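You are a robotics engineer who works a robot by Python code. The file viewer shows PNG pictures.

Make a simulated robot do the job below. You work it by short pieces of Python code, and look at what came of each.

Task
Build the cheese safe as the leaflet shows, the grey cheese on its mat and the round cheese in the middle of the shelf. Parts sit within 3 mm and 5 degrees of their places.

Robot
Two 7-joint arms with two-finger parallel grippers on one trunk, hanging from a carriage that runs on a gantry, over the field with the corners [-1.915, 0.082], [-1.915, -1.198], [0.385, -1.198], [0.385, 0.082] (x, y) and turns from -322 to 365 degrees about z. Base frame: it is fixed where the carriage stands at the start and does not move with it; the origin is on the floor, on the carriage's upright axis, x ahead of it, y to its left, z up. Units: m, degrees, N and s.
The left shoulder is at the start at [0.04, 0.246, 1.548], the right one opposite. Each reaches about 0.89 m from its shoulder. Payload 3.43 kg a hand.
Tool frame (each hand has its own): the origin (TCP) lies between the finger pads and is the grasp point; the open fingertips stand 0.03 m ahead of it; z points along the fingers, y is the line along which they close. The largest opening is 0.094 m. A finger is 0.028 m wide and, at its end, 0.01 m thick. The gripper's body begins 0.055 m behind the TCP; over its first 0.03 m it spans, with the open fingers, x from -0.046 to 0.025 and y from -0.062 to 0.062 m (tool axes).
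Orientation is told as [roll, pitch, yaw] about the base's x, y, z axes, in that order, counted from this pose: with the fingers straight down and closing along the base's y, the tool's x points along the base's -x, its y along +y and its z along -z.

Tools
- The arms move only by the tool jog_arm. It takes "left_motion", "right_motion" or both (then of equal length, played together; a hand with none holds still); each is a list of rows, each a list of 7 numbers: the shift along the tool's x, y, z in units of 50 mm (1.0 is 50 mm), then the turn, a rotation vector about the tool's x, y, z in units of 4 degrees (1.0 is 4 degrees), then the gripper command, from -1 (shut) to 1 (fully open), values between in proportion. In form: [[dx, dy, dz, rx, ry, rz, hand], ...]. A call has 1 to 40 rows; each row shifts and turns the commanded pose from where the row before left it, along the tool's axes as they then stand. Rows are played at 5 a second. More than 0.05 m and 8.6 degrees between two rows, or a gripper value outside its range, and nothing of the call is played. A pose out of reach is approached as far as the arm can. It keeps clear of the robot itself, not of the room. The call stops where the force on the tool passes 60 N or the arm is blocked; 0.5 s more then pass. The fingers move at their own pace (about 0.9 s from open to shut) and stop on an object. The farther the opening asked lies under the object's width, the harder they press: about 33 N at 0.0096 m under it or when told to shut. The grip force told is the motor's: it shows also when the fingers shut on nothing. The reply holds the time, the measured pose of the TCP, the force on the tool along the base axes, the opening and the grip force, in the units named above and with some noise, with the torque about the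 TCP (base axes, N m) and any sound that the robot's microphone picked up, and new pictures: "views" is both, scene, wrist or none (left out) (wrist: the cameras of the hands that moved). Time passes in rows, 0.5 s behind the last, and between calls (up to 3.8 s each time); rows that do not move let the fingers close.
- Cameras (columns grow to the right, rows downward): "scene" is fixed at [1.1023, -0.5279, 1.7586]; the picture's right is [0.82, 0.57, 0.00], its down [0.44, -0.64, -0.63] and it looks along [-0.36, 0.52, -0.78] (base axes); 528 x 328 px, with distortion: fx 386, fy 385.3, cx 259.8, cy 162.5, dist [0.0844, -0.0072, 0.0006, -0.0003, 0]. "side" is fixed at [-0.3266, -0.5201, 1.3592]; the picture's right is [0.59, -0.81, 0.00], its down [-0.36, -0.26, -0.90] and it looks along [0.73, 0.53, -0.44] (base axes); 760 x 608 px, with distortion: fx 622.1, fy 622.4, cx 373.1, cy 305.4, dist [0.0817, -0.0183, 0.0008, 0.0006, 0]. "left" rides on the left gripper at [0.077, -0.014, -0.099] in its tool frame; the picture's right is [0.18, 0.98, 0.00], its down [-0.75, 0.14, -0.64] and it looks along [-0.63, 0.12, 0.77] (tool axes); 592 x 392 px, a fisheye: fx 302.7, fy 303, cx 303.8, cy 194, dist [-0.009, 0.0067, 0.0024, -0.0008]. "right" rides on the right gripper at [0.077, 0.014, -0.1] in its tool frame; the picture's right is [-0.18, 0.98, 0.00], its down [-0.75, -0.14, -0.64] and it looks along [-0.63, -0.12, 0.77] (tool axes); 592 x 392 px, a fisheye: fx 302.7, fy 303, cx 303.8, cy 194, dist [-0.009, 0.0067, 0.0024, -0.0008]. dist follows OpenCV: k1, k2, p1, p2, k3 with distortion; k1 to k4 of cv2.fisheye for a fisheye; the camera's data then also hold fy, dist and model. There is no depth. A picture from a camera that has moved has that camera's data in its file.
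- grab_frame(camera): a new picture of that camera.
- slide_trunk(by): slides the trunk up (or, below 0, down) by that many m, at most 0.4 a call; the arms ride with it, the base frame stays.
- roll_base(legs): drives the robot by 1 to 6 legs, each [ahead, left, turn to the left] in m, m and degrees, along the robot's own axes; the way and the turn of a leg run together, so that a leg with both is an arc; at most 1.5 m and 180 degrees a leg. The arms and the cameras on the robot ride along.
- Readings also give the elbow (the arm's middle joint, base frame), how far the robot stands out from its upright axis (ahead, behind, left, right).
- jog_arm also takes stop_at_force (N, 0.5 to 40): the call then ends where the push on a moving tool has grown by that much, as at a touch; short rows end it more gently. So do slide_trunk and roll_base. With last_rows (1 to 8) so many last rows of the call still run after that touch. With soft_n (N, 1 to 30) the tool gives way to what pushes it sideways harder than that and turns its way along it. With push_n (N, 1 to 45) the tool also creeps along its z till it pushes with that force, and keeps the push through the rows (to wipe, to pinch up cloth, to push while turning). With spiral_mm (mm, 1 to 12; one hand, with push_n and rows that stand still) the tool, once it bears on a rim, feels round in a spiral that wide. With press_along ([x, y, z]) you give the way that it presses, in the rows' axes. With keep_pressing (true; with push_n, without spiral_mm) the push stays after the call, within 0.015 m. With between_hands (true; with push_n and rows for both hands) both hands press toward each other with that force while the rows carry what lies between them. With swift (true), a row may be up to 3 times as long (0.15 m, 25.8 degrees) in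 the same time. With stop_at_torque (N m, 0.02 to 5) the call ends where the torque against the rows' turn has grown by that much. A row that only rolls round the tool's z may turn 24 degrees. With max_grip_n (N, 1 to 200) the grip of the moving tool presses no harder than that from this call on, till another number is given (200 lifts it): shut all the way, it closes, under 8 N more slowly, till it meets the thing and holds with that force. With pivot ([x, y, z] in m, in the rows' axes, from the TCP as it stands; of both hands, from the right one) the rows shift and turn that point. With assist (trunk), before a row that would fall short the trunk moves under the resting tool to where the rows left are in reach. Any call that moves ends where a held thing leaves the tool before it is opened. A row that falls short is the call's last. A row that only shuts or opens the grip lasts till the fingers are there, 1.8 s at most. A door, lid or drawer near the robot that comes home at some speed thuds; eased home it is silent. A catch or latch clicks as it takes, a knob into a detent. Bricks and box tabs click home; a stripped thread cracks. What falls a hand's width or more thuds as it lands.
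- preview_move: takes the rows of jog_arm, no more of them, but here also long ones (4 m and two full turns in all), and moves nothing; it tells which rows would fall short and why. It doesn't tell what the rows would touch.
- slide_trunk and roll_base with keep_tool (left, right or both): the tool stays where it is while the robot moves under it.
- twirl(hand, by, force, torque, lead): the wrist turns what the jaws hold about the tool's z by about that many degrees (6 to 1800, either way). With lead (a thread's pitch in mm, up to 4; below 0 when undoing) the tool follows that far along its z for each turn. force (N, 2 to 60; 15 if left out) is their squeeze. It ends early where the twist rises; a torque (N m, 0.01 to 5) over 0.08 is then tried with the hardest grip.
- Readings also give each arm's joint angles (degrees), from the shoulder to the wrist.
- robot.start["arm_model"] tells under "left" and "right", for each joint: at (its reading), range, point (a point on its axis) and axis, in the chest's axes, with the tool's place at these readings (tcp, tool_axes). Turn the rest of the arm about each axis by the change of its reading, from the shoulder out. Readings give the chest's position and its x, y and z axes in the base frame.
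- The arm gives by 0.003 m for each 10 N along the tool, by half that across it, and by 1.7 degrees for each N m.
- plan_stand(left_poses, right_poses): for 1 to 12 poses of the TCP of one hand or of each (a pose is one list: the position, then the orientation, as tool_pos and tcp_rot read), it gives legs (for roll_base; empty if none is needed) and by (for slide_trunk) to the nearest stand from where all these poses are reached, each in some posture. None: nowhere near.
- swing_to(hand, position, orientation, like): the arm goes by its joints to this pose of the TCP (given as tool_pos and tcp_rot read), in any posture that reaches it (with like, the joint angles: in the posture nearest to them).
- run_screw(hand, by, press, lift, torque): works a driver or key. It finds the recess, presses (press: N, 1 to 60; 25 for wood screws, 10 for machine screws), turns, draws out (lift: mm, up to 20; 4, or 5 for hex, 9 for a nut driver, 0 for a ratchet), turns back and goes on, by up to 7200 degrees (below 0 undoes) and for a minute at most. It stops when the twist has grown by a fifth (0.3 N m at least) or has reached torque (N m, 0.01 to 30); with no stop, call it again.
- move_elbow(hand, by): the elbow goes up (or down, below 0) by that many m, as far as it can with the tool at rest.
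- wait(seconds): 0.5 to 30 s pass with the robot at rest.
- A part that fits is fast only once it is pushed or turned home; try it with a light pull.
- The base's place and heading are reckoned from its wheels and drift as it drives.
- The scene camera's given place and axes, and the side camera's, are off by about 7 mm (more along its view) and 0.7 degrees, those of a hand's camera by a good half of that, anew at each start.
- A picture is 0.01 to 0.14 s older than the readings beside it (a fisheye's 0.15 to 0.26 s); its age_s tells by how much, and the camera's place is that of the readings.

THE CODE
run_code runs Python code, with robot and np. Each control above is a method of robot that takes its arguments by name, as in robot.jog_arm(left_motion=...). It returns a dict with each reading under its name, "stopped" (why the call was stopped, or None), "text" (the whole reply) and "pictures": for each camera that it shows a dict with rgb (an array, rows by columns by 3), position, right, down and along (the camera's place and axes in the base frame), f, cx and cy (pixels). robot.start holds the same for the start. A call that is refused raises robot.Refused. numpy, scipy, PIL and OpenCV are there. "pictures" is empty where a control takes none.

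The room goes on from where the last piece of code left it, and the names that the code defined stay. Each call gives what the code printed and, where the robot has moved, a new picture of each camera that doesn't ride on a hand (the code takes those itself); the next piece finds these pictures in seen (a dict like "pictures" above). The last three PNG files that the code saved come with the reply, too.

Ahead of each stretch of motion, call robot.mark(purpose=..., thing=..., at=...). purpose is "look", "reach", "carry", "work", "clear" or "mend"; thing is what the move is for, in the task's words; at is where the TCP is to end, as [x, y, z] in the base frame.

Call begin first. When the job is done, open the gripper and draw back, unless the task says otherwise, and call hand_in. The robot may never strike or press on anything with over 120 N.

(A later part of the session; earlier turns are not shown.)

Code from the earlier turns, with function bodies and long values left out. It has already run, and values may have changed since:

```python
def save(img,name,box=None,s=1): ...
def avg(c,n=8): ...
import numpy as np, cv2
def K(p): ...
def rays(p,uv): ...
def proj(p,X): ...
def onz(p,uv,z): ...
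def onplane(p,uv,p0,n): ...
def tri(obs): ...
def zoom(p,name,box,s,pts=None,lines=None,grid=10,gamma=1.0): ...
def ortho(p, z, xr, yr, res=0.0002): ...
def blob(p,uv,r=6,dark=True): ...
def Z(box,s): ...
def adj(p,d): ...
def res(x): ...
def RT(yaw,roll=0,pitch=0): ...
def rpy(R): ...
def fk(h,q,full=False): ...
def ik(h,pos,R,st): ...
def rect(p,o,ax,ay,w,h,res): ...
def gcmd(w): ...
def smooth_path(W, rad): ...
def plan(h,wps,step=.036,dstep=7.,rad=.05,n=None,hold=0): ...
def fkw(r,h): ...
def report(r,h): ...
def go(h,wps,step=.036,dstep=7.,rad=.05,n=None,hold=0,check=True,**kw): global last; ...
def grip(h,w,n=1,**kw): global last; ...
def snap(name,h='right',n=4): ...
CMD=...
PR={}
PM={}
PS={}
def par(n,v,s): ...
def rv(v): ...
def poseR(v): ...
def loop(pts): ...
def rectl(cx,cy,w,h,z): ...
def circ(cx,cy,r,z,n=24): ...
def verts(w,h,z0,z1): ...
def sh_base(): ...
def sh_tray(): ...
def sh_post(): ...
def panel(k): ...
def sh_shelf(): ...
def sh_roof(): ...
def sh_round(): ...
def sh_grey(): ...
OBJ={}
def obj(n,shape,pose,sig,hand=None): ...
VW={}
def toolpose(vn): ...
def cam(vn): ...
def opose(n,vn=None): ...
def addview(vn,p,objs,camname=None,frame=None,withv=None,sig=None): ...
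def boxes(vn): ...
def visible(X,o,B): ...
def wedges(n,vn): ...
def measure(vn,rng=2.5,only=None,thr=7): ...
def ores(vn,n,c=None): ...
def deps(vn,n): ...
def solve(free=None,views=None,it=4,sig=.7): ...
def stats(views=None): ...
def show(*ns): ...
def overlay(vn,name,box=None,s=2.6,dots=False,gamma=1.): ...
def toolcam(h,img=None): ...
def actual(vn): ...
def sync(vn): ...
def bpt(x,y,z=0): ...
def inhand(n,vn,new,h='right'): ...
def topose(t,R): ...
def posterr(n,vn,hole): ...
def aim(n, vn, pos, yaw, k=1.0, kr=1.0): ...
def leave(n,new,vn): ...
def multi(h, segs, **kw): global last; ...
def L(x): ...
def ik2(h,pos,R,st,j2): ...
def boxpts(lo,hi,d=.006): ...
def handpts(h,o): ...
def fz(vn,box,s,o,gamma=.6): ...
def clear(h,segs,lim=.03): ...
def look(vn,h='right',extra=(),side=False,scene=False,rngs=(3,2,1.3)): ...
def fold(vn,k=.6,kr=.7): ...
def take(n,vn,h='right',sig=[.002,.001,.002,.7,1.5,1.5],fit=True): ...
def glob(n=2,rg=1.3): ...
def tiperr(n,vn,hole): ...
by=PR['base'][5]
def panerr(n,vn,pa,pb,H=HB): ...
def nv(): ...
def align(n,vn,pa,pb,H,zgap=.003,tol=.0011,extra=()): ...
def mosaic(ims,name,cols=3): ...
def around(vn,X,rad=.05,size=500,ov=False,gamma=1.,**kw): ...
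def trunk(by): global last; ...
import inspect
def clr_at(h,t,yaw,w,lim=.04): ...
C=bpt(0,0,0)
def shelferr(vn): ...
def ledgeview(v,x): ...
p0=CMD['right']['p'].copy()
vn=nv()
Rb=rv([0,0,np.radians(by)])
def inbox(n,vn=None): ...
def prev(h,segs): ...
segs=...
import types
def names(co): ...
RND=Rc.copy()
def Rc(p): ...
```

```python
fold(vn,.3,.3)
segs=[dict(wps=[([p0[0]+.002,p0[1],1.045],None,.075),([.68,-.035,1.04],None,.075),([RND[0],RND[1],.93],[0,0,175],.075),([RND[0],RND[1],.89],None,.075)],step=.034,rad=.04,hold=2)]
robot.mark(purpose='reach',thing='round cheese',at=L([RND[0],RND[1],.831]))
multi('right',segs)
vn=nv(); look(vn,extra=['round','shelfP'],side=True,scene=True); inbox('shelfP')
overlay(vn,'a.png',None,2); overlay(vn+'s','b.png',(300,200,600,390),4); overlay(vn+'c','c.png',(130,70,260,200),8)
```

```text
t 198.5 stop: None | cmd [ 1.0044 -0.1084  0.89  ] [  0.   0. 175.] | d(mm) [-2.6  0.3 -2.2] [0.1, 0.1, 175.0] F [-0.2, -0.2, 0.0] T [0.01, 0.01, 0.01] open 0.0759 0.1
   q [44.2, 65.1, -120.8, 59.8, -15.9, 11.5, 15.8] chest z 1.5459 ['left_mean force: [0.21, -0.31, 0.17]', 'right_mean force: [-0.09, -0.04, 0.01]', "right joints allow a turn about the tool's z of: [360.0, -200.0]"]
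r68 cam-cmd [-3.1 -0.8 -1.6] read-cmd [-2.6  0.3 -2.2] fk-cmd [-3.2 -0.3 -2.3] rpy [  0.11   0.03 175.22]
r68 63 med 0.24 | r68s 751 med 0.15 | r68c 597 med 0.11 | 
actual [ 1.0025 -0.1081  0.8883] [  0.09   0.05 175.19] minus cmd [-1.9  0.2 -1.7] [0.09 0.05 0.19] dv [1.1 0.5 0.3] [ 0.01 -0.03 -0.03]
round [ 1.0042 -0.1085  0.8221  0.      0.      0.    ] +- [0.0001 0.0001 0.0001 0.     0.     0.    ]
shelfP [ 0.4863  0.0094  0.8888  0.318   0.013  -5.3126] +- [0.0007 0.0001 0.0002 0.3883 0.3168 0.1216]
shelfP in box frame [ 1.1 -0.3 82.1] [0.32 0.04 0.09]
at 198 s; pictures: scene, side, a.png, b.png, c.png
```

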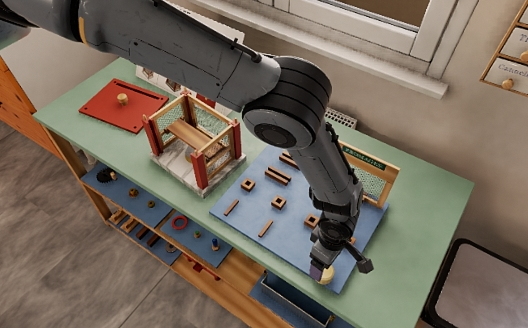

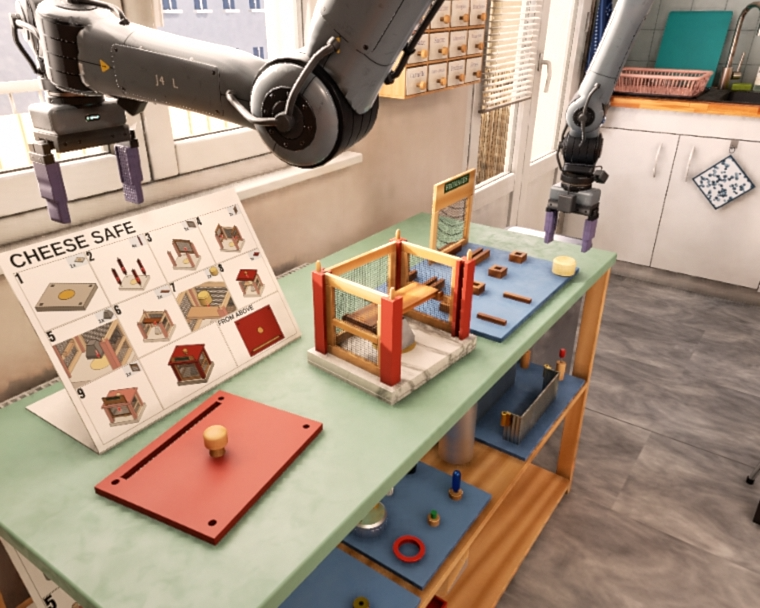

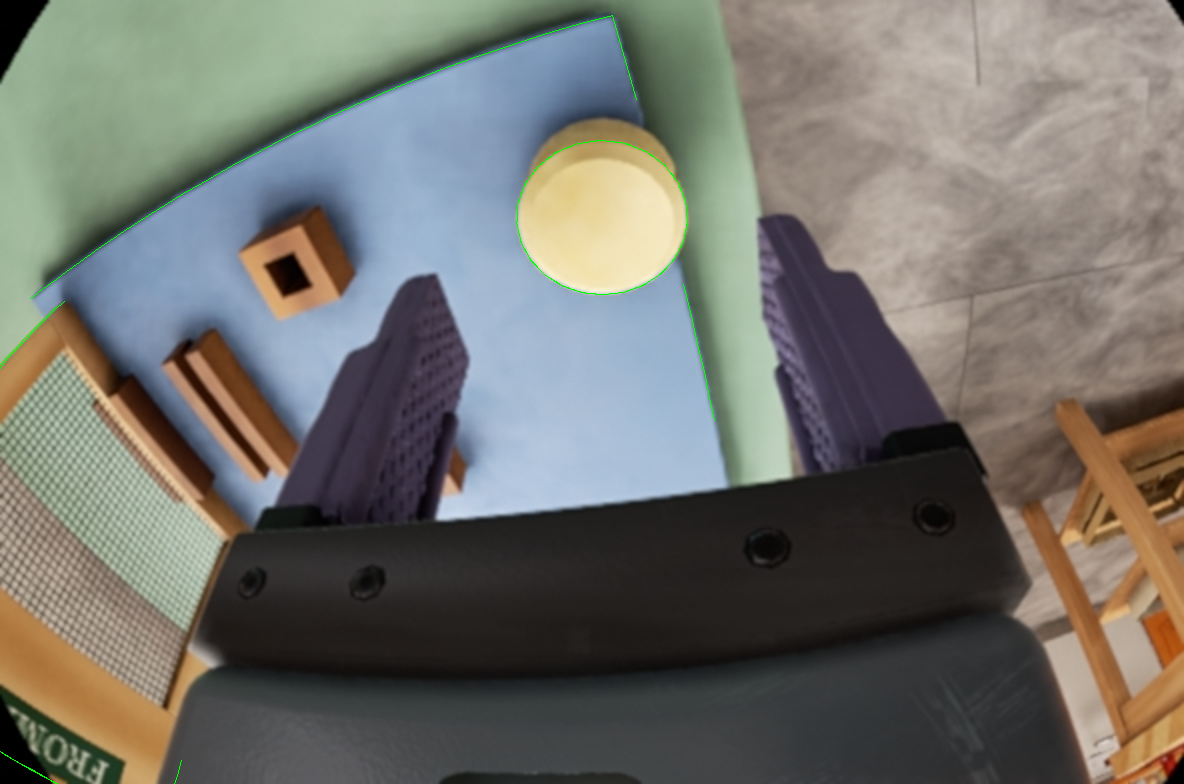

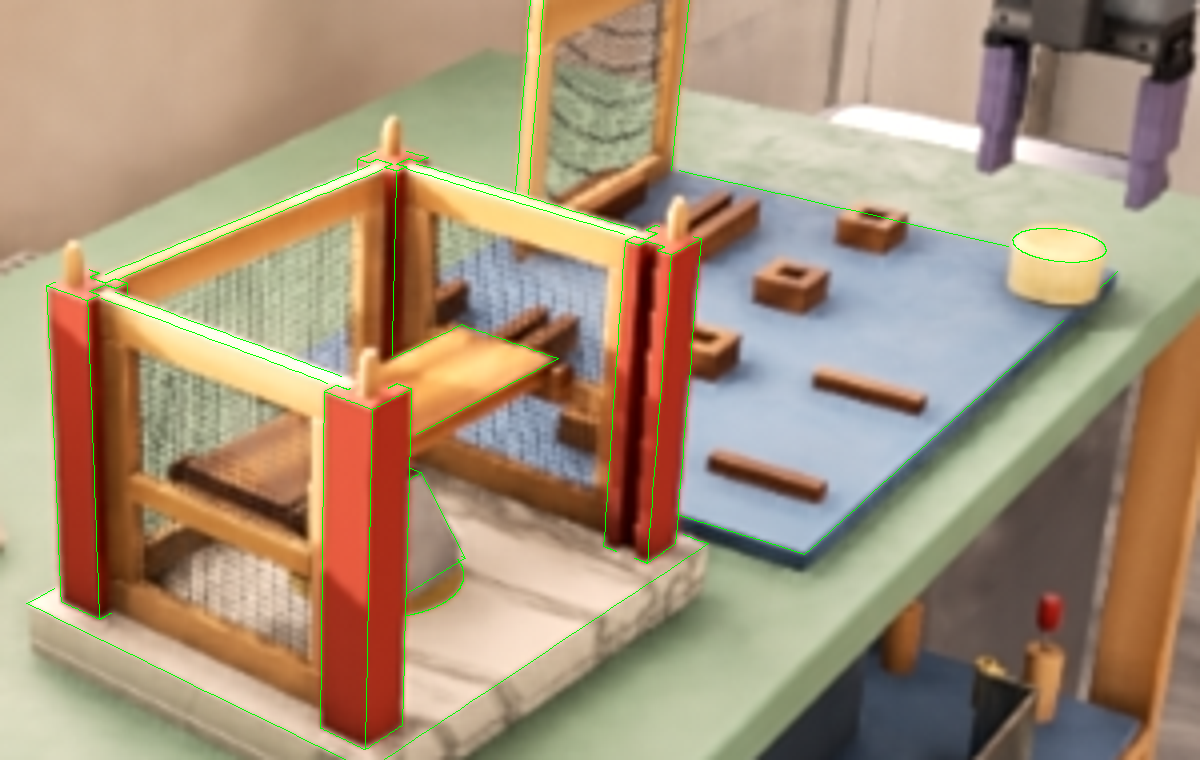

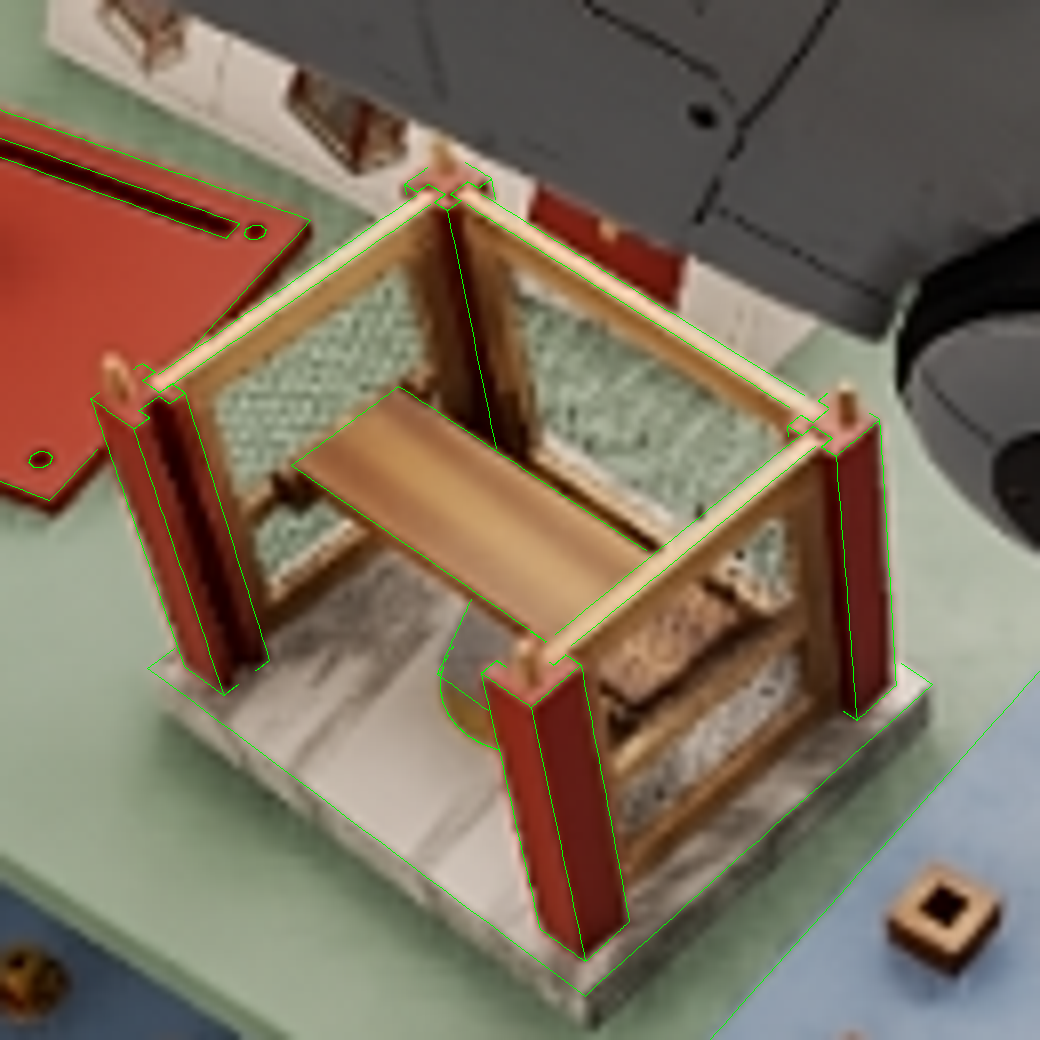

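```python
fold(vn,[.5,.5,.5],.5)
RND=PR['round'][:3].copy()
multi('right',[dict(wps=[([RND[0],RND[1],.8305],[0,0,175],.066)],step=.022,hold=2)])
vn=nv(); look(vn,extra=['round'],side=True,scene=True)
ta,_=actual(vn); d=(ta-PR['round'][:3])*1000; print(d)
if abs(d[0])<2.5 and abs(d[1])<2:
    grip('right',0.,1,max_grip_n=12)
    vn=nv(); look(vn,side=True,scene=True)
    take('round',vn,'right',sig=[.002,.002,.0007,.3,.3,.01])
overlay(vn,'a.png',None,2); overlay(vn+'s','b.png',(510,200,630,300),8)
```

```text
t 199.9 stop: None | cmd [ 1.0042 -0.1085  0.8305] [  0.   0. 175.] | d(mm) [-1.  -0.6  1.1] [0.0, -0.1, 175.1] F [-0.2, -0.3, 0.6] T [0.01, -0.01, -0.03] open 0.0656 0.0
   q [33.2, 52.4, -118.1, 38.9, -10.5, 19.7, 19.5] chest z 1.5459 ['left_mean force: [0.25, -0.56, 0.14]', 'right_mean force: [0.2, -0.44, 0.06]', "right joints allow a turn about the tool's z of: [360.0, -210.0]"]
r69 cam-cmd [-1.7 -2.1  1.6] read-cmd [-1.  -0.6  1.1] fk-cmd [-1.  -0.1  0.8] rpy [  0.18   0.03 175.21]
r69 34 med 0.33 | r69s 742 med 0.14 | r69c 541 med 0.12 | 
actual [ 1.0029 -0.1092  0.8315] [  0.18   0.04 175.19] minus cmd [-1.3 -0.7  1. ] [0.18 0.04 0.19] dv [-0.1  0.3 -0.2] [-0.   -0.   -0.02]
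round [ 1.0042 -0.1085  0.8222  0.      0.      0.    ] +- [0.0001 0.0001 0.0001 0.     0.     0.    ]
[-1.2884 -0.6514  9.3448]
t 202.0 stop: None | cmd [ 1.0042 -0.1085  0.8305] [  0.   0. 175.] | d(mm) [-1.3 -0.6  0.9] [0.0, -0.1, 175.1] F [-0.3, 0.6, 0.3] T [0.0, 0.01, 0.0] open 0.0492 10.1
   q [33.1, 52.4, -118.0, 38.9, -10.5, 19.6, 19.5] chest z 1.5459 ['left_mean force: [0.09, -0.04, 0.1]', 'right_mean force: [0.0, -0.11, -0.02]', "right joints allow a turn about the tool's z of: [360.0, -210.0]"]
r70 cam-cmd [-1.9 -2.2  1.4] read-cmd [-1.3 -0.6  0.9] fk-cmd [-1.1 -0.6  0.4] rpy [  0.15   0.04 175.22]
r70 33 med 0.26 | r70s 737 med 0.15 | r70c 539 med 0.12 | 
actual [ 1.0034 -0.1084  0.8312] [  0.14   0.04 175.18] minus cmd [-0.9  0.1  0.7] [0.14 0.04 0.18] dv [ 0.6  1.2 -0.2] [ 0.   -0.   -0.04]
in hand [  -0.0008    0.0002   -0.0091   -0.132    -0.0357 -175.185 ]
at 202 s; pictures: scene, side, a.png, b.png
```

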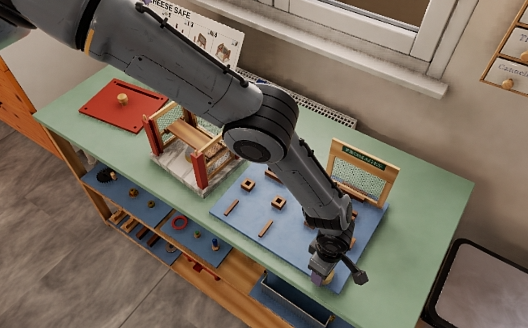

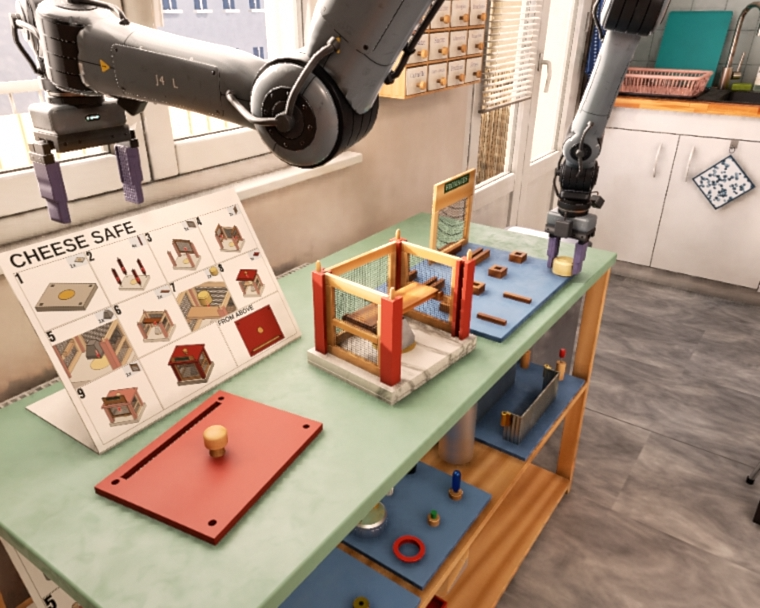

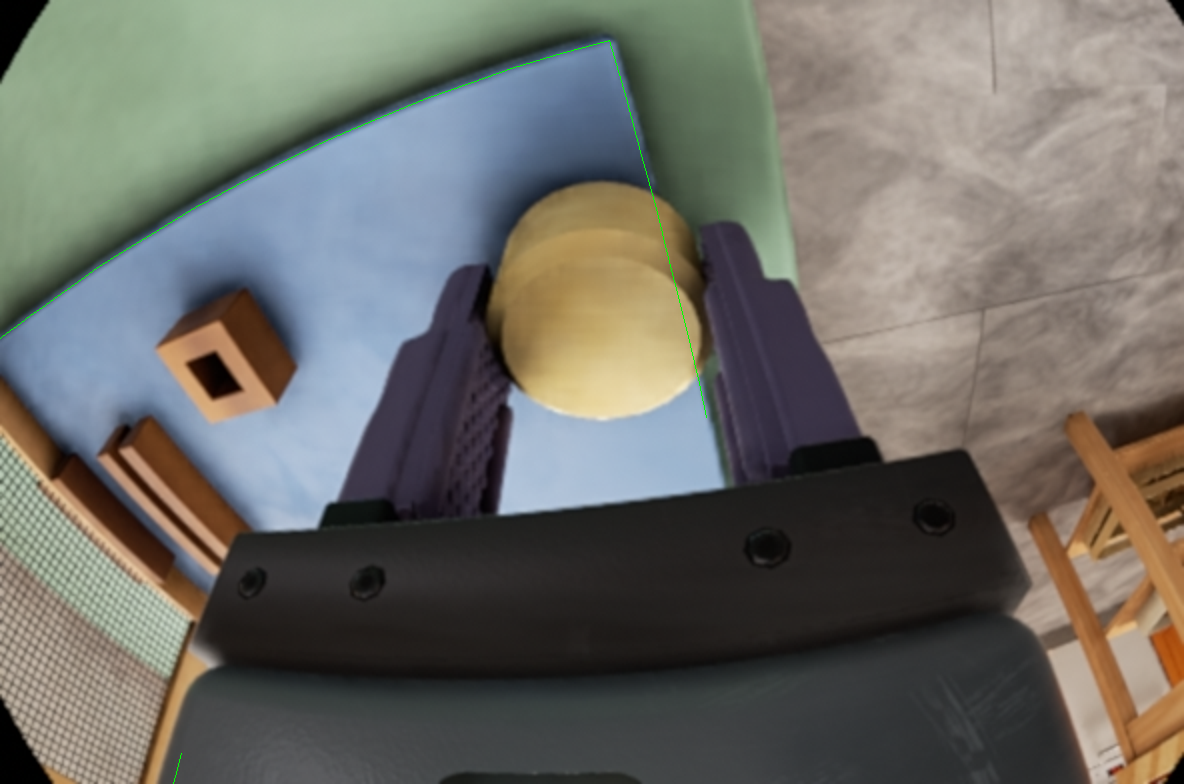

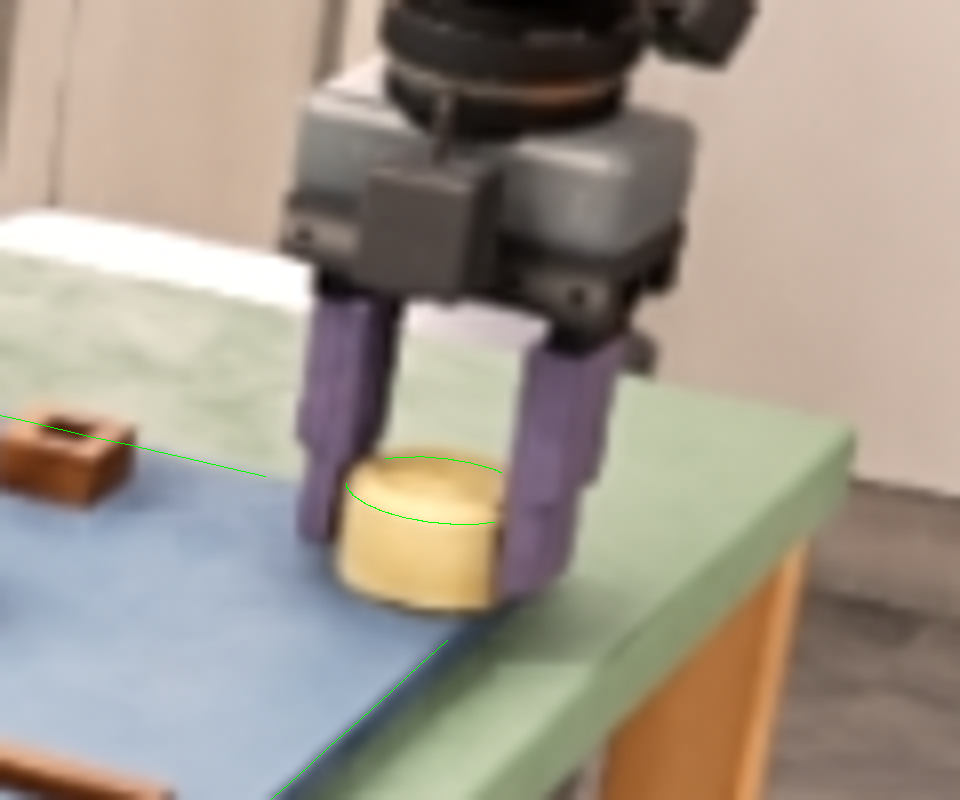

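```python
fold(vn,.5,.5)
PR['roundh'][3:5]=0; PM['roundh']=PR['roundh'].copy()
RT_=np.array([.4857,.0095,.8885+.0307])
t,a=aim('roundh',None,RT_,-.4); print(t,a)
p0=CMD['right']['p'].copy()
segs=[dict(wps=[(p0+[0,0,.03],)],n=3),dict(wps=[([p0[0]-.01,p0[1],.92],),([.72,-.035,1.05],),([t[0]+.002,t[1],1.05],a),(t+[0,0,.009],a)],step=.03,rad=.04,hold=2)]
c=clear('right',segs)
robot.mark(purpose='carry',thing='round cheese',at=L(t))
multi('right',segs)
vn=nv(); look(vn,extra=['roundh','shelfP'],side=True,scene=True); inbox('shelfP'); inbox('roundh',vn)
overlay(vn,'a.png',None,2); overlay(vn+'s','b.png',(300,230,490,390),6); overlay(vn+'c','c.png',(130,70,260,200),8)
```

```text
[0.4849 0.0097 0.9283] [  0.      0.    174.785]
rows 31 clearances: hand-tray 13mm@0.5, hand-table 20mm@0.5, held-tray 4mm@0.5, held-table 11mm@0.5, hand-backP 28mm@27.5, held-shelfP 9mm@29, hand-shelfP 18mm@29
t 208.3 stop: None | cmd [0.4849 0.0097 0.9373] [  0.      0.    174.785] | d(mm) [ 0.1  3.2 -0.5] [0.2, -0.1, 174.6] F [-1.0, 0.6, -0.5] T [0.01, -0.01, 0.0] open 0.0492 9.6
   q [58.3, 22.0, -110.4, 82.2, -53.3, -24.5, 64.1] chest z 1.5466 ['left_mean force: [-0.12, 0.71, -0.18]', 'right_mean force: [-0.08, -0.06, -0.63]', "right joints allow a turn about the tool's z of: [290.0, -260.0]"]
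r71 cam-cmd [-1.7  3.   0.1] read-cmd [ 0.1  3.2 -0.5] fk-cmd [-0.   1.9  1.6] rpy [  0.09  -0.03 174.62]
r71 90 med 0.2 | r71s 619 med 0.13 | r71c 541 med 0.12 | 
actual [0.4849 0.0119 0.9378] [  0.13  -0.02 174.62] minus cmd [0.1 2.2 0.6] [ 0.13 -0.02 -0.16] dv [ 0.6 -0.5  0.2] [-0.04  0.    0.01]
roundh [  -0.0007    0.0001   -0.0091   -0.0122    0.0456 -175.185 ] +- [0.0002 0.0002 0.0003 0.2798 0.273  0.01  ]
shelfP [ 0.4861  0.0094  0.8888  0.1629 -0.0113 -5.3903] +- [0.0005 0.0001 0.0002 0.2842 0.2421 0.1068]
shelfP in box frame [ 0.9 -0.3 82. ] [0.16 0.   0.02]
roundh in box frame [  0.2   2.  122. ] [-0.12 -0.02  4.85]
at 208 s; pictures: scene, side, a.png, b.png, c.png
```

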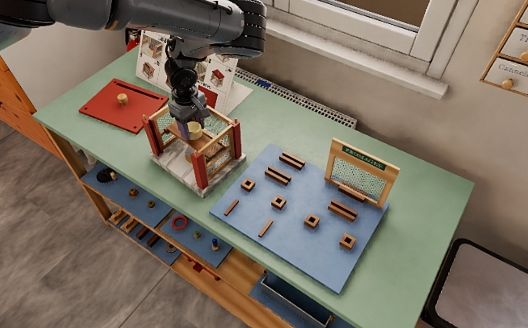

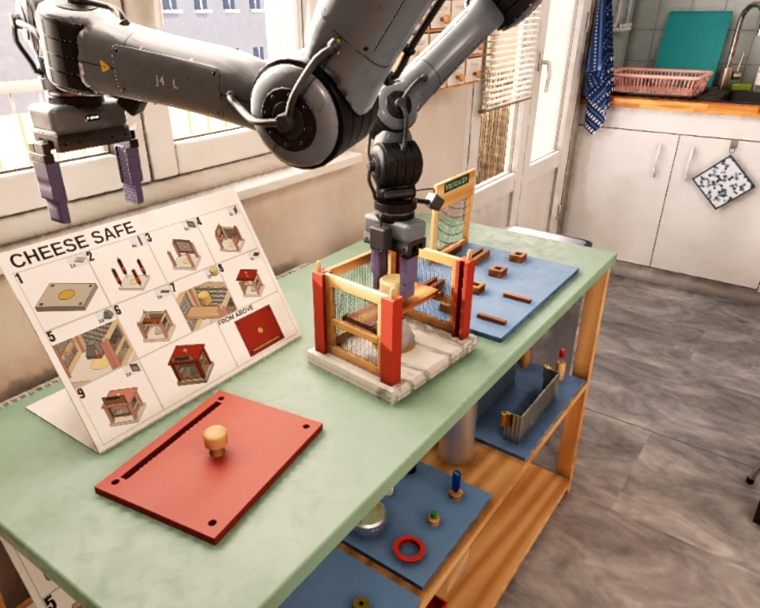

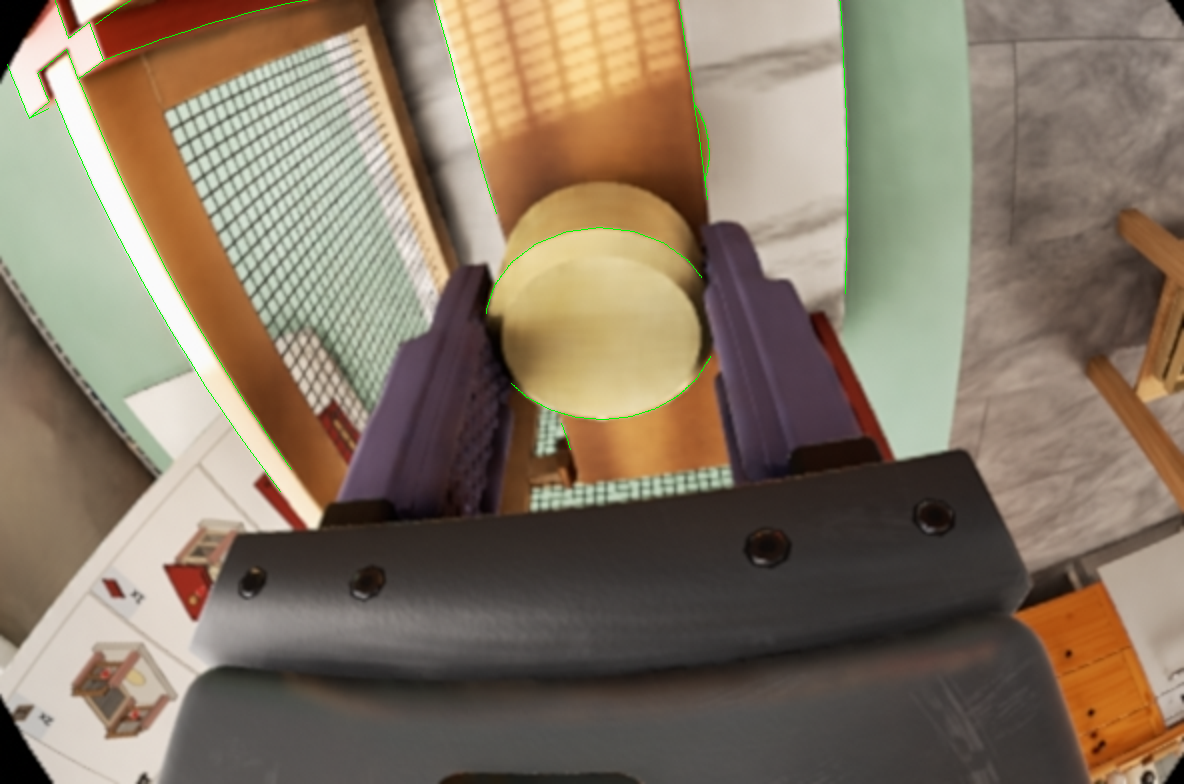

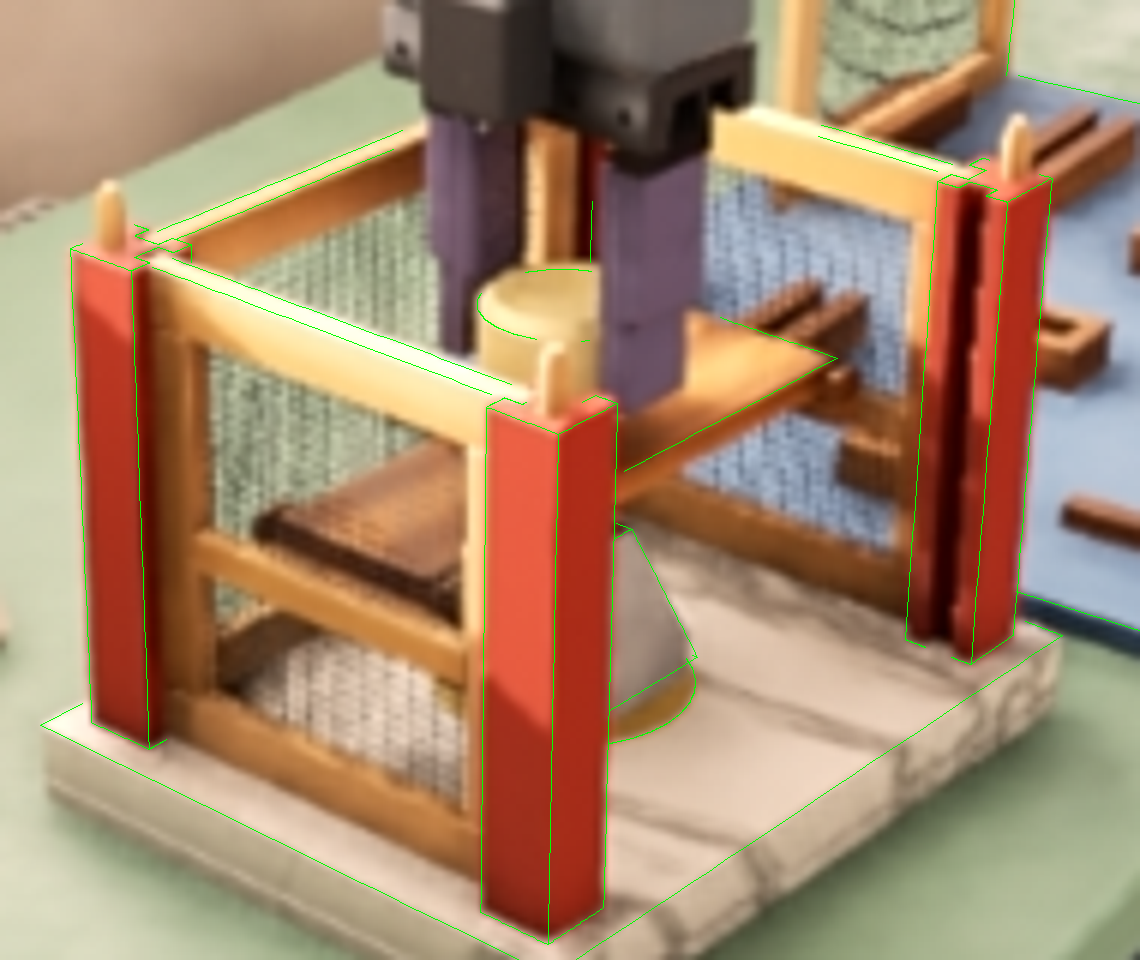

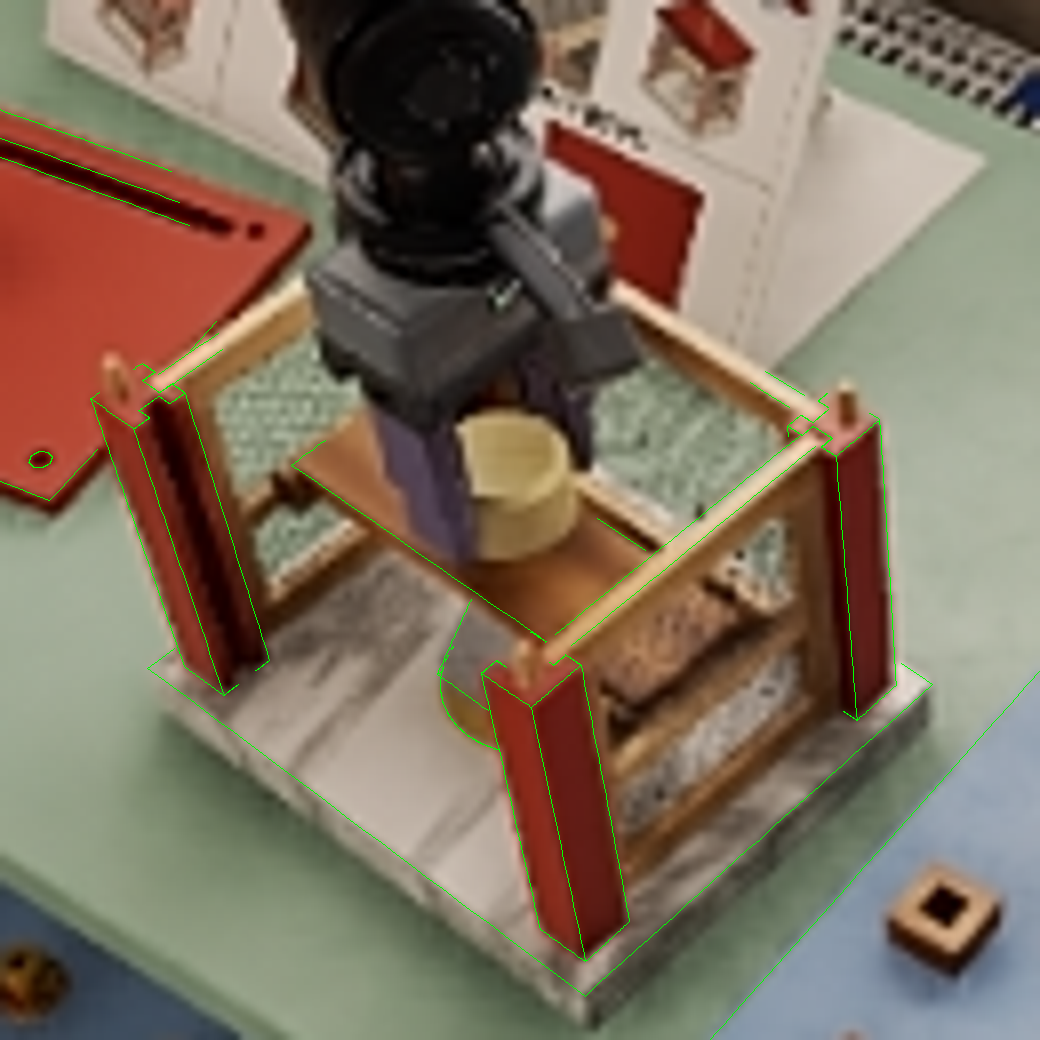

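```python
fold(vn,[.6,.75,1.],.0)
t,_=aim('roundh',None,RT_,-.4)
r=multi('right',[dict(wps=[(t+[0,0,.004],)],n=2),dict(wps=[(t+[0,0,-.004],)],step=.0016)],stop_at_force=2.5)
vn=nv(); look(vn,extra=['roundh','shelfP'],side=True,scene=True); inbox('shelfP'); inbox('roundh',vn)
overlay(vn,'a.png',None,2)
```

```text
t 210.6 stop: stopped in row 9 (right hand): the force on the tool changed by as much as was asked; the commanded pose now lies on the row's line, as far along as the tool got | cmd [0.485  0.0097 0.9243] [  0.      0.    174.785] | d(mm) [-1.2 -1.2  2.8] [0.2, -0.1, 174.6] F [0.1, -0.1, 0.3] T [0.0, 0.0, -0.01] open 0.0492 9.5
   q [57.2, 21.4, -110.7, 80.7, -52.1, -24.7, 63.1] chest z 1.5465 ["right joints allow a turn about the tool's z of: [280.0, -260.0]", "stopped in row 9 (right hand): the force on the tool changed by as much as was asked; the commanded pose now lies on the row's line, as far along as the tool got"]
r72 cam-cmd [-1.9  0.2  2.5] read-cmd [-1.2 -1.2  2.8] fk-cmd [-0.8 -1.   4.5] rpy [  0.04   0.05 174.57]
r72 77 med 0.2 | r72s 606 med 0.13 | r72c 527 med 0.12 | 
actual [0.4839 0.0087 0.9275] [  0.07   0.03 174.57] minus cmd [-1.  -0.9  3.1] [ 0.07  0.03 -0.22] dv [ 0.3 -0.3 -0.1] [-0.03  0.02  0.  ]
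roundh [  -0.0008    0.0001   -0.009    -0.036     0.0775 -175.185 ] +- [0.0002 0.0001 0.0003 0.2644 0.2585 0.01  ]
shelfP [ 0.486   0.0094  0.8888  0.1039 -0.0398 -5.4274] +- [0.0005 0.0001 0.0002 0.2685 0.2298 0.0946]
shelfP in box frame [ 0.8 -0.3 82. ] [ 0.11 -0.03 -0.02]
roundh in box frame [ -0.4  -1.3 111.7] [-0.04 -0.11  4.79]
at 211 s; pictures: scene, side, a.png
```

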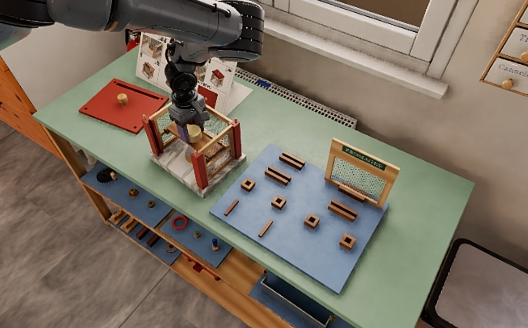

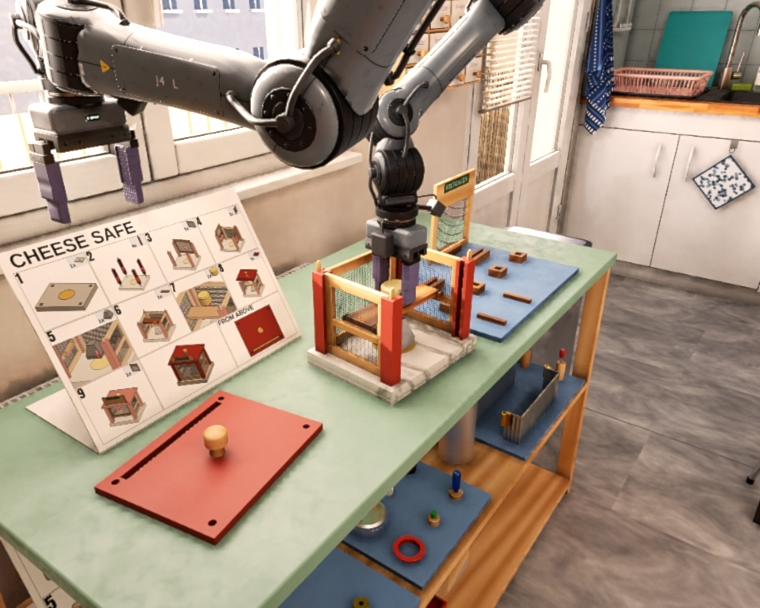

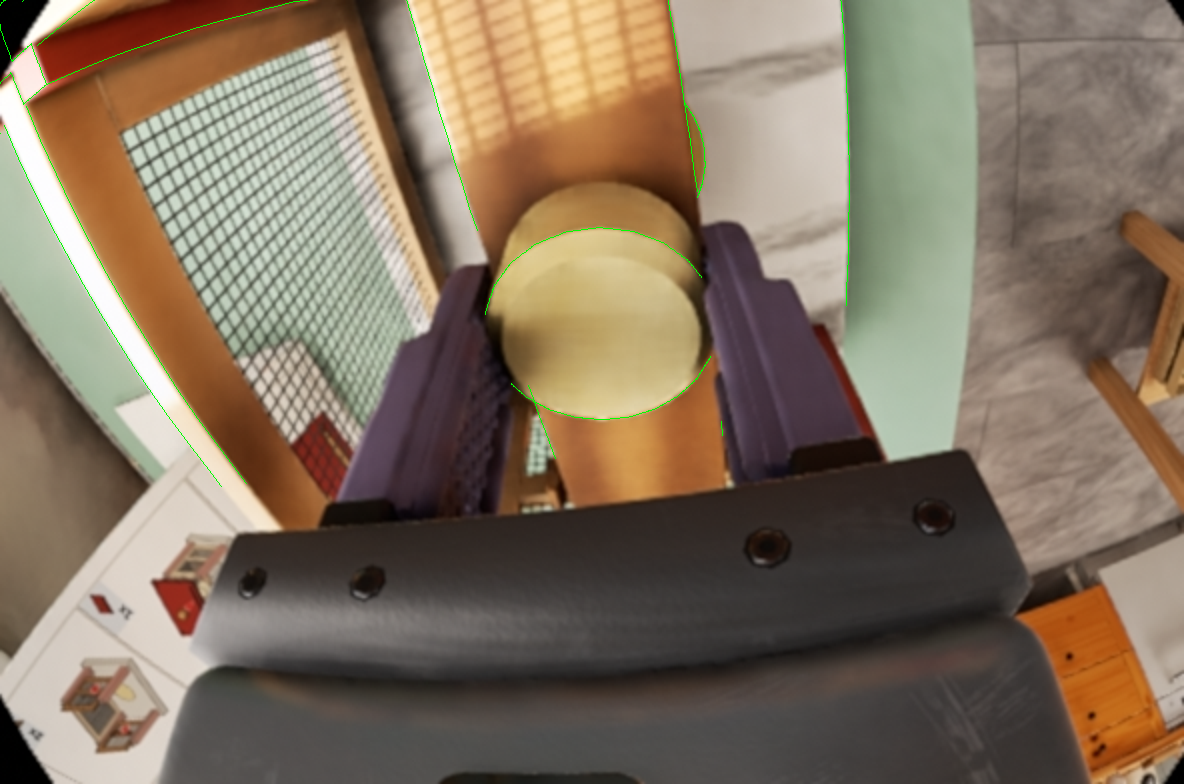

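```python
fold(vn,[.3,.3,1.],.3)
leave('roundh','roundP',vn)
p0=CMD['right']['p'].copy()
robot.mark(purpose='clear',thing='round cheese',at=L(p0+[0,0,.06]))
grip('right',.068,1,max_grip_n=200)
multi('right',[dict(wps=[(p0+[0,0,.06],None,.068)],n=3)])
vn=nv(); look(vn,extra=['roundP','shelfP'],side=True,scene=True); inbox('shelfP'); inbox('roundP')
overlay(vn,'a.png',None,2)
FP=PR['front'].copy(); print(FP, PR['d_'+OBJ['front'][0]])
gx=FP[:3]+[.042,0,0]
segs=[dict(wps=[([p0[0]+.002,p0[1],1.055],None,.06),([gx[0],gx[1],1.07],[0,0,180.25],.04),([gx[0],gx[1],1.045],None,.04)],step=.034,rad=.03,hold=2)]
clear('right',segs); prev('right',segs)
ins=bpt(.042,-.075,0)
prev('right',[dict(wps=[([gx[0],gx[1],1.06],[0,0,180.25])],n=1),dict(wps=[([gx[0],gx[1],.995],)],n=1),dict(wps=[([gx[0],gx[1],1.05],)],n=1),dict(wps=[([.76,.03,1.19],),([ins[0],ins[1],1.19],174.6),([ins[0],ins[1],1.01],)],step=.03)])
```

```text
t 211.3 stop: None | cmd [0.4847 0.0094 0.9275] [  0.021    0.0098 174.7201] | d(mm) [0.2 0.6 0.9] [0.2, -0.1, 174.6] F [-0.6, 0.5, -0.5] T [0.01, 0.01, 0.02] open 0.0679 0.0
   q [57.2, 21.5, -110.7, 80.7, -52.0, -24.6, 63.0] chest z 1.5466 ['left_mean force: [-0.21, -0.13, -0.06]', 'right_mean force: [-0.01, 0.1, -0.11]', "right joints allow a turn about the tool's z of: [280.0, -260.0]"]
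t 212.4 stop: None | cmd [0.4847 0.0094 0.9875] [  0.021    0.0098 174.7201] | d(mm) [-1.  -0.5 -1. ] [0.2, -0.1, 174.6] F [0.0, 0.4, 0.3] T [-0.01, 0.0, 0.0] open 0.0679 0.0
   q [61.6, 25.4, -107.1, 91.5, -60.4, -26.1, 69.6] chest z 1.5465 ["right joints allow a turn about the tool's z of: [120.0, -260.0]"]
r73 cam-cmd [-1.6  0.2 -0.8] read-cmd [-1.  -0.5 -1. ] fk-cmd [ 0.  -0.6  0.2] rpy [  0.03  -0.01 174.71]
r73 142 med 0.14 | r73s 664 med 0.13 | r73c 578 med 0.12 | 
actual [0.4841 0.0096 0.9869] [  0.01  -0.02 174.68] minus cmd [-0.6  0.2 -0.6] [-0.01 -0.03 -0.04] dv [ 0.2  0.5 -0.1] [ 0.02  0.01 -0.02]
roundP [ 0.4857  0.0087  0.9189  0.0753 -0.6046 -0.6177] +- [0.0002 0.0002 0.0003 0.6817 0.6317 2.    ]
shelfP [ 0.4861  0.0094  0.8888  0.1298  0.0401 -5.3867] +- [0.0004 0.0001 0.0002 0.246  0.2035 0.0782]
shelfP in box frame [ 0.9 -0.3 82.1] [0.13 0.05 0.02]
roundP in box frame [  0.6  -1.  112.2] [ 0.13 -0.59  4.79]
[0.9556 0.1576 0.9865 1.6737 0.1875 0.2513] [0.1857 0.0085 0.198 ]
rows 22 clearances: hand-backP 29mm@0.5
22 every row is in reach
30 right hand would fall short: row 2 (row 2: joint 3 at its end (1 is at the shoulder); short by 0.006 m and 0.0 degrees; another posture of the arm reaches the last pose; with assist the robot looks for a place from which the rows are in reach)
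at 212 s; pictures: scene, side, a.png
```

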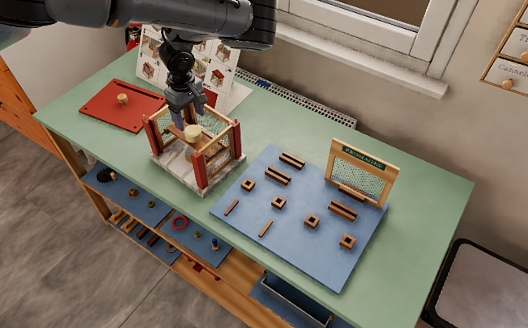

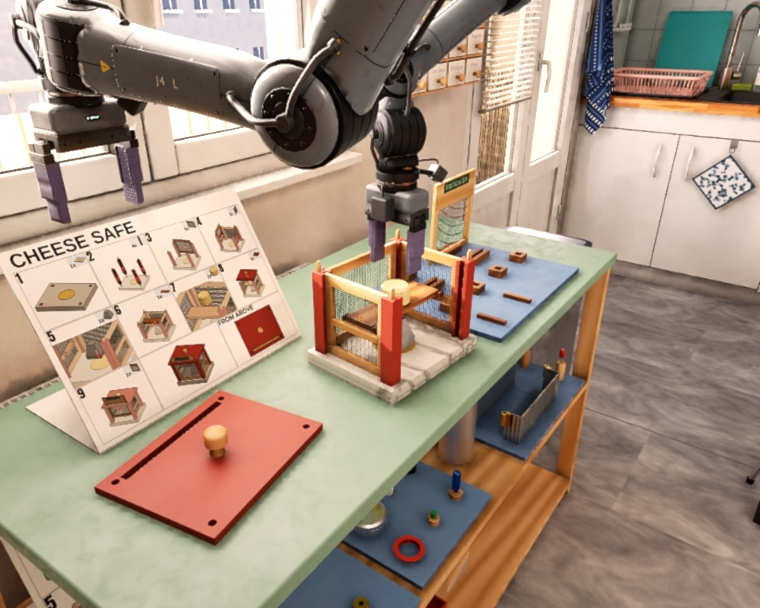

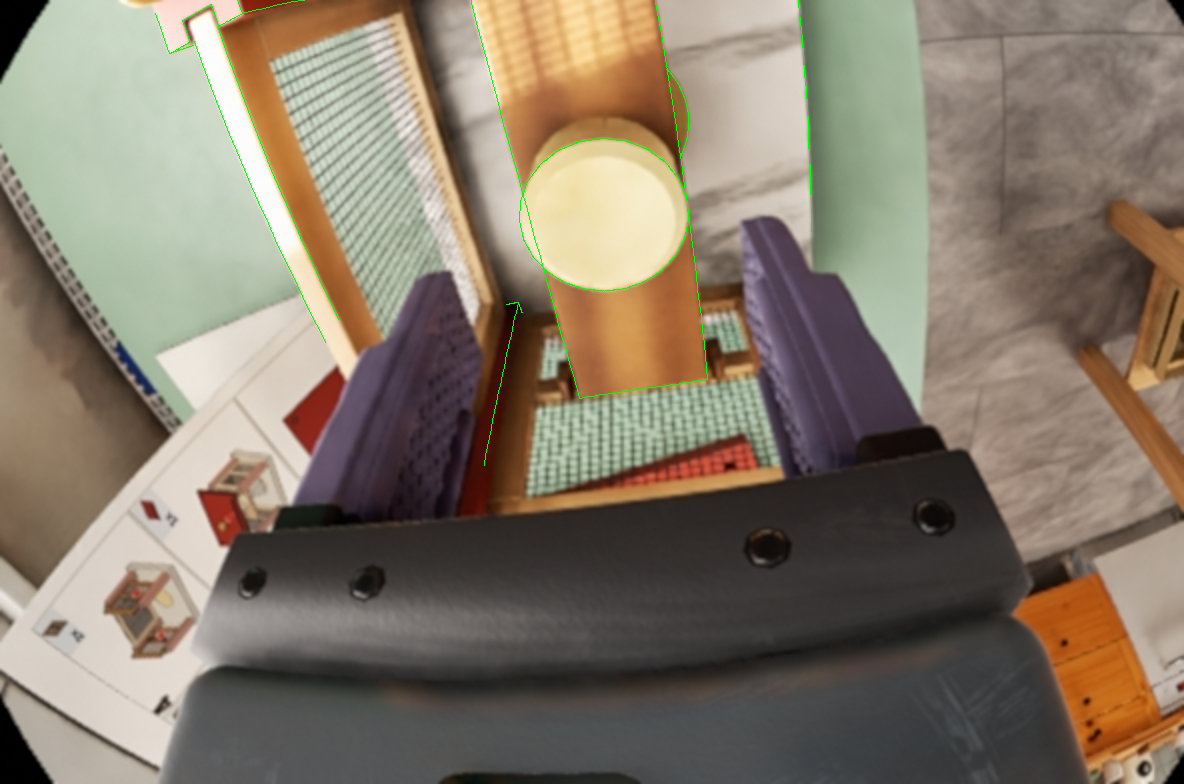

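```python
gx=FP[:3].copy()
segs=[dict(wps=[([p0[0]+.002,p0[1],1.055],None,.06),([gx[0],gx[1],1.07],[0,0,180.25],.04),([gx[0],gx[1],1.045],None,.04)],step=.045,rad=.03)]
ins=bpt(0,-.075,0)
prev('right',segs+[dict(wps=[([gx[0],gx[1],.994],)],n=2),dict(wps=[([gx[0],gx[1],1.05],)],n=2),dict(wps=[([.72,.04,1.19],),([ins[0],ins[1],1.19],174.6),([ins[0],ins[1],1.005],)],step=.045)])
print(PR['roof'], PR['d_'+OBJ['roof'][0]], PR['he_left'], PR['he_right'], PS['he_left'])
print([v for v in VW if VW[v]['cam']=='left'])
RF=PR['roof'][:3]
for psi,tn in((8.9,165.7),(53.9,165.7),(98.9,165.7),(98.9,-194.3),(143.9,-194.3),(188.9,-194.3)):
    print(psi,tn,end=' ')
    prev('left',[dict(wps=[([RF[0],RF[1],.98],psi),([RF[0],RF[1],.835],)],step=.05,dstep=12),dict(wps=[([RF[0],RF[1],.9],),([RF[0]+.06,RF[1]-.02,1.06],psi+tn*.55),([C[0],C[1],1.06],psi+tn),([C[0],C[1],1.005],)],step=.05,dstep=12)])
```

```text
38 every row is in reach
[  0.1094   0.0513   0.7927   0.       0.     188.8826] [0.2434 0.1934 0.2077 0.1579 0.0045 0.1888 0.0108 0.0753] [ 0.0013  0.0024  0.0007 -0.3166  0.3628 -0.1143] [-0.0026  0.0013  0.001  -0.1209 -0.0897 -0.047 ] [0.0025 0.0025 0.0025 0.3    0.3    0.3   ]
['l0']
8.9 165.7 30 left hand would fall short: row 3, 4, 5, 6, 7, 8, 9, 26, 27, 28, 29, 30 (row 3: the arm would meet the robot's body; short by 0.032 m and 12.0 degrees; the last pose is in reach with the trunk moved by -0.35 m; with assist the robot looks for a place from which the rows are in reach)
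53.9 165.7 28 left hand would fall short: row 25, 26, 27, 28 (row 25: the arm would meet the other arm; short by 0.05 m and 12.0 degrees; the last pose is in reach with the trunk moved by -0.3 m; with assist the robot looks for a place from which the rows are in reach)
98.9 165.7 28 left hand would fall short: row 25, 26, 27, 28 (row 25: the arm would meet the other arm; short by 0.042 m and 10.0 degrees; the last pose is in reach with the trunk moved by -0.35 m; with assist the robot looks for a place from which the rows are in reach)
98.9 -194.3 30 left hand would fall short: row 27, 28, 29, 30 (row 27: the arm would meet the other arm; short by 0.046 m and 13.0 degrees; the last pose is in reach with the trunk moved by -0.35 m; with assist the robot looks for a place from which the rows are in reach)
143.9 -194.3 30 left hand would fall short: row 20, 27, 28, 29, 30 (row 20: the arm would meet the robot's body; short by 0.005 m and 3.0 degrees; the last pose is in reach with the trunk moved by -0.35 m; with assist the robot looks for a place from which the rows are in reach)
188.9 -194.3 33 left hand would fall short: row 26, 27, 28, 29, 30, 31, 32, 33 (row 26: the arm would meet the robot's body; short by 0.045 m and 13.0 degrees; the last pose is in reach with the trunk moved by -0.35 m; with assist the robot looks for a place from which the rows are in reach)
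at 212 s; pictures: scene, side
```

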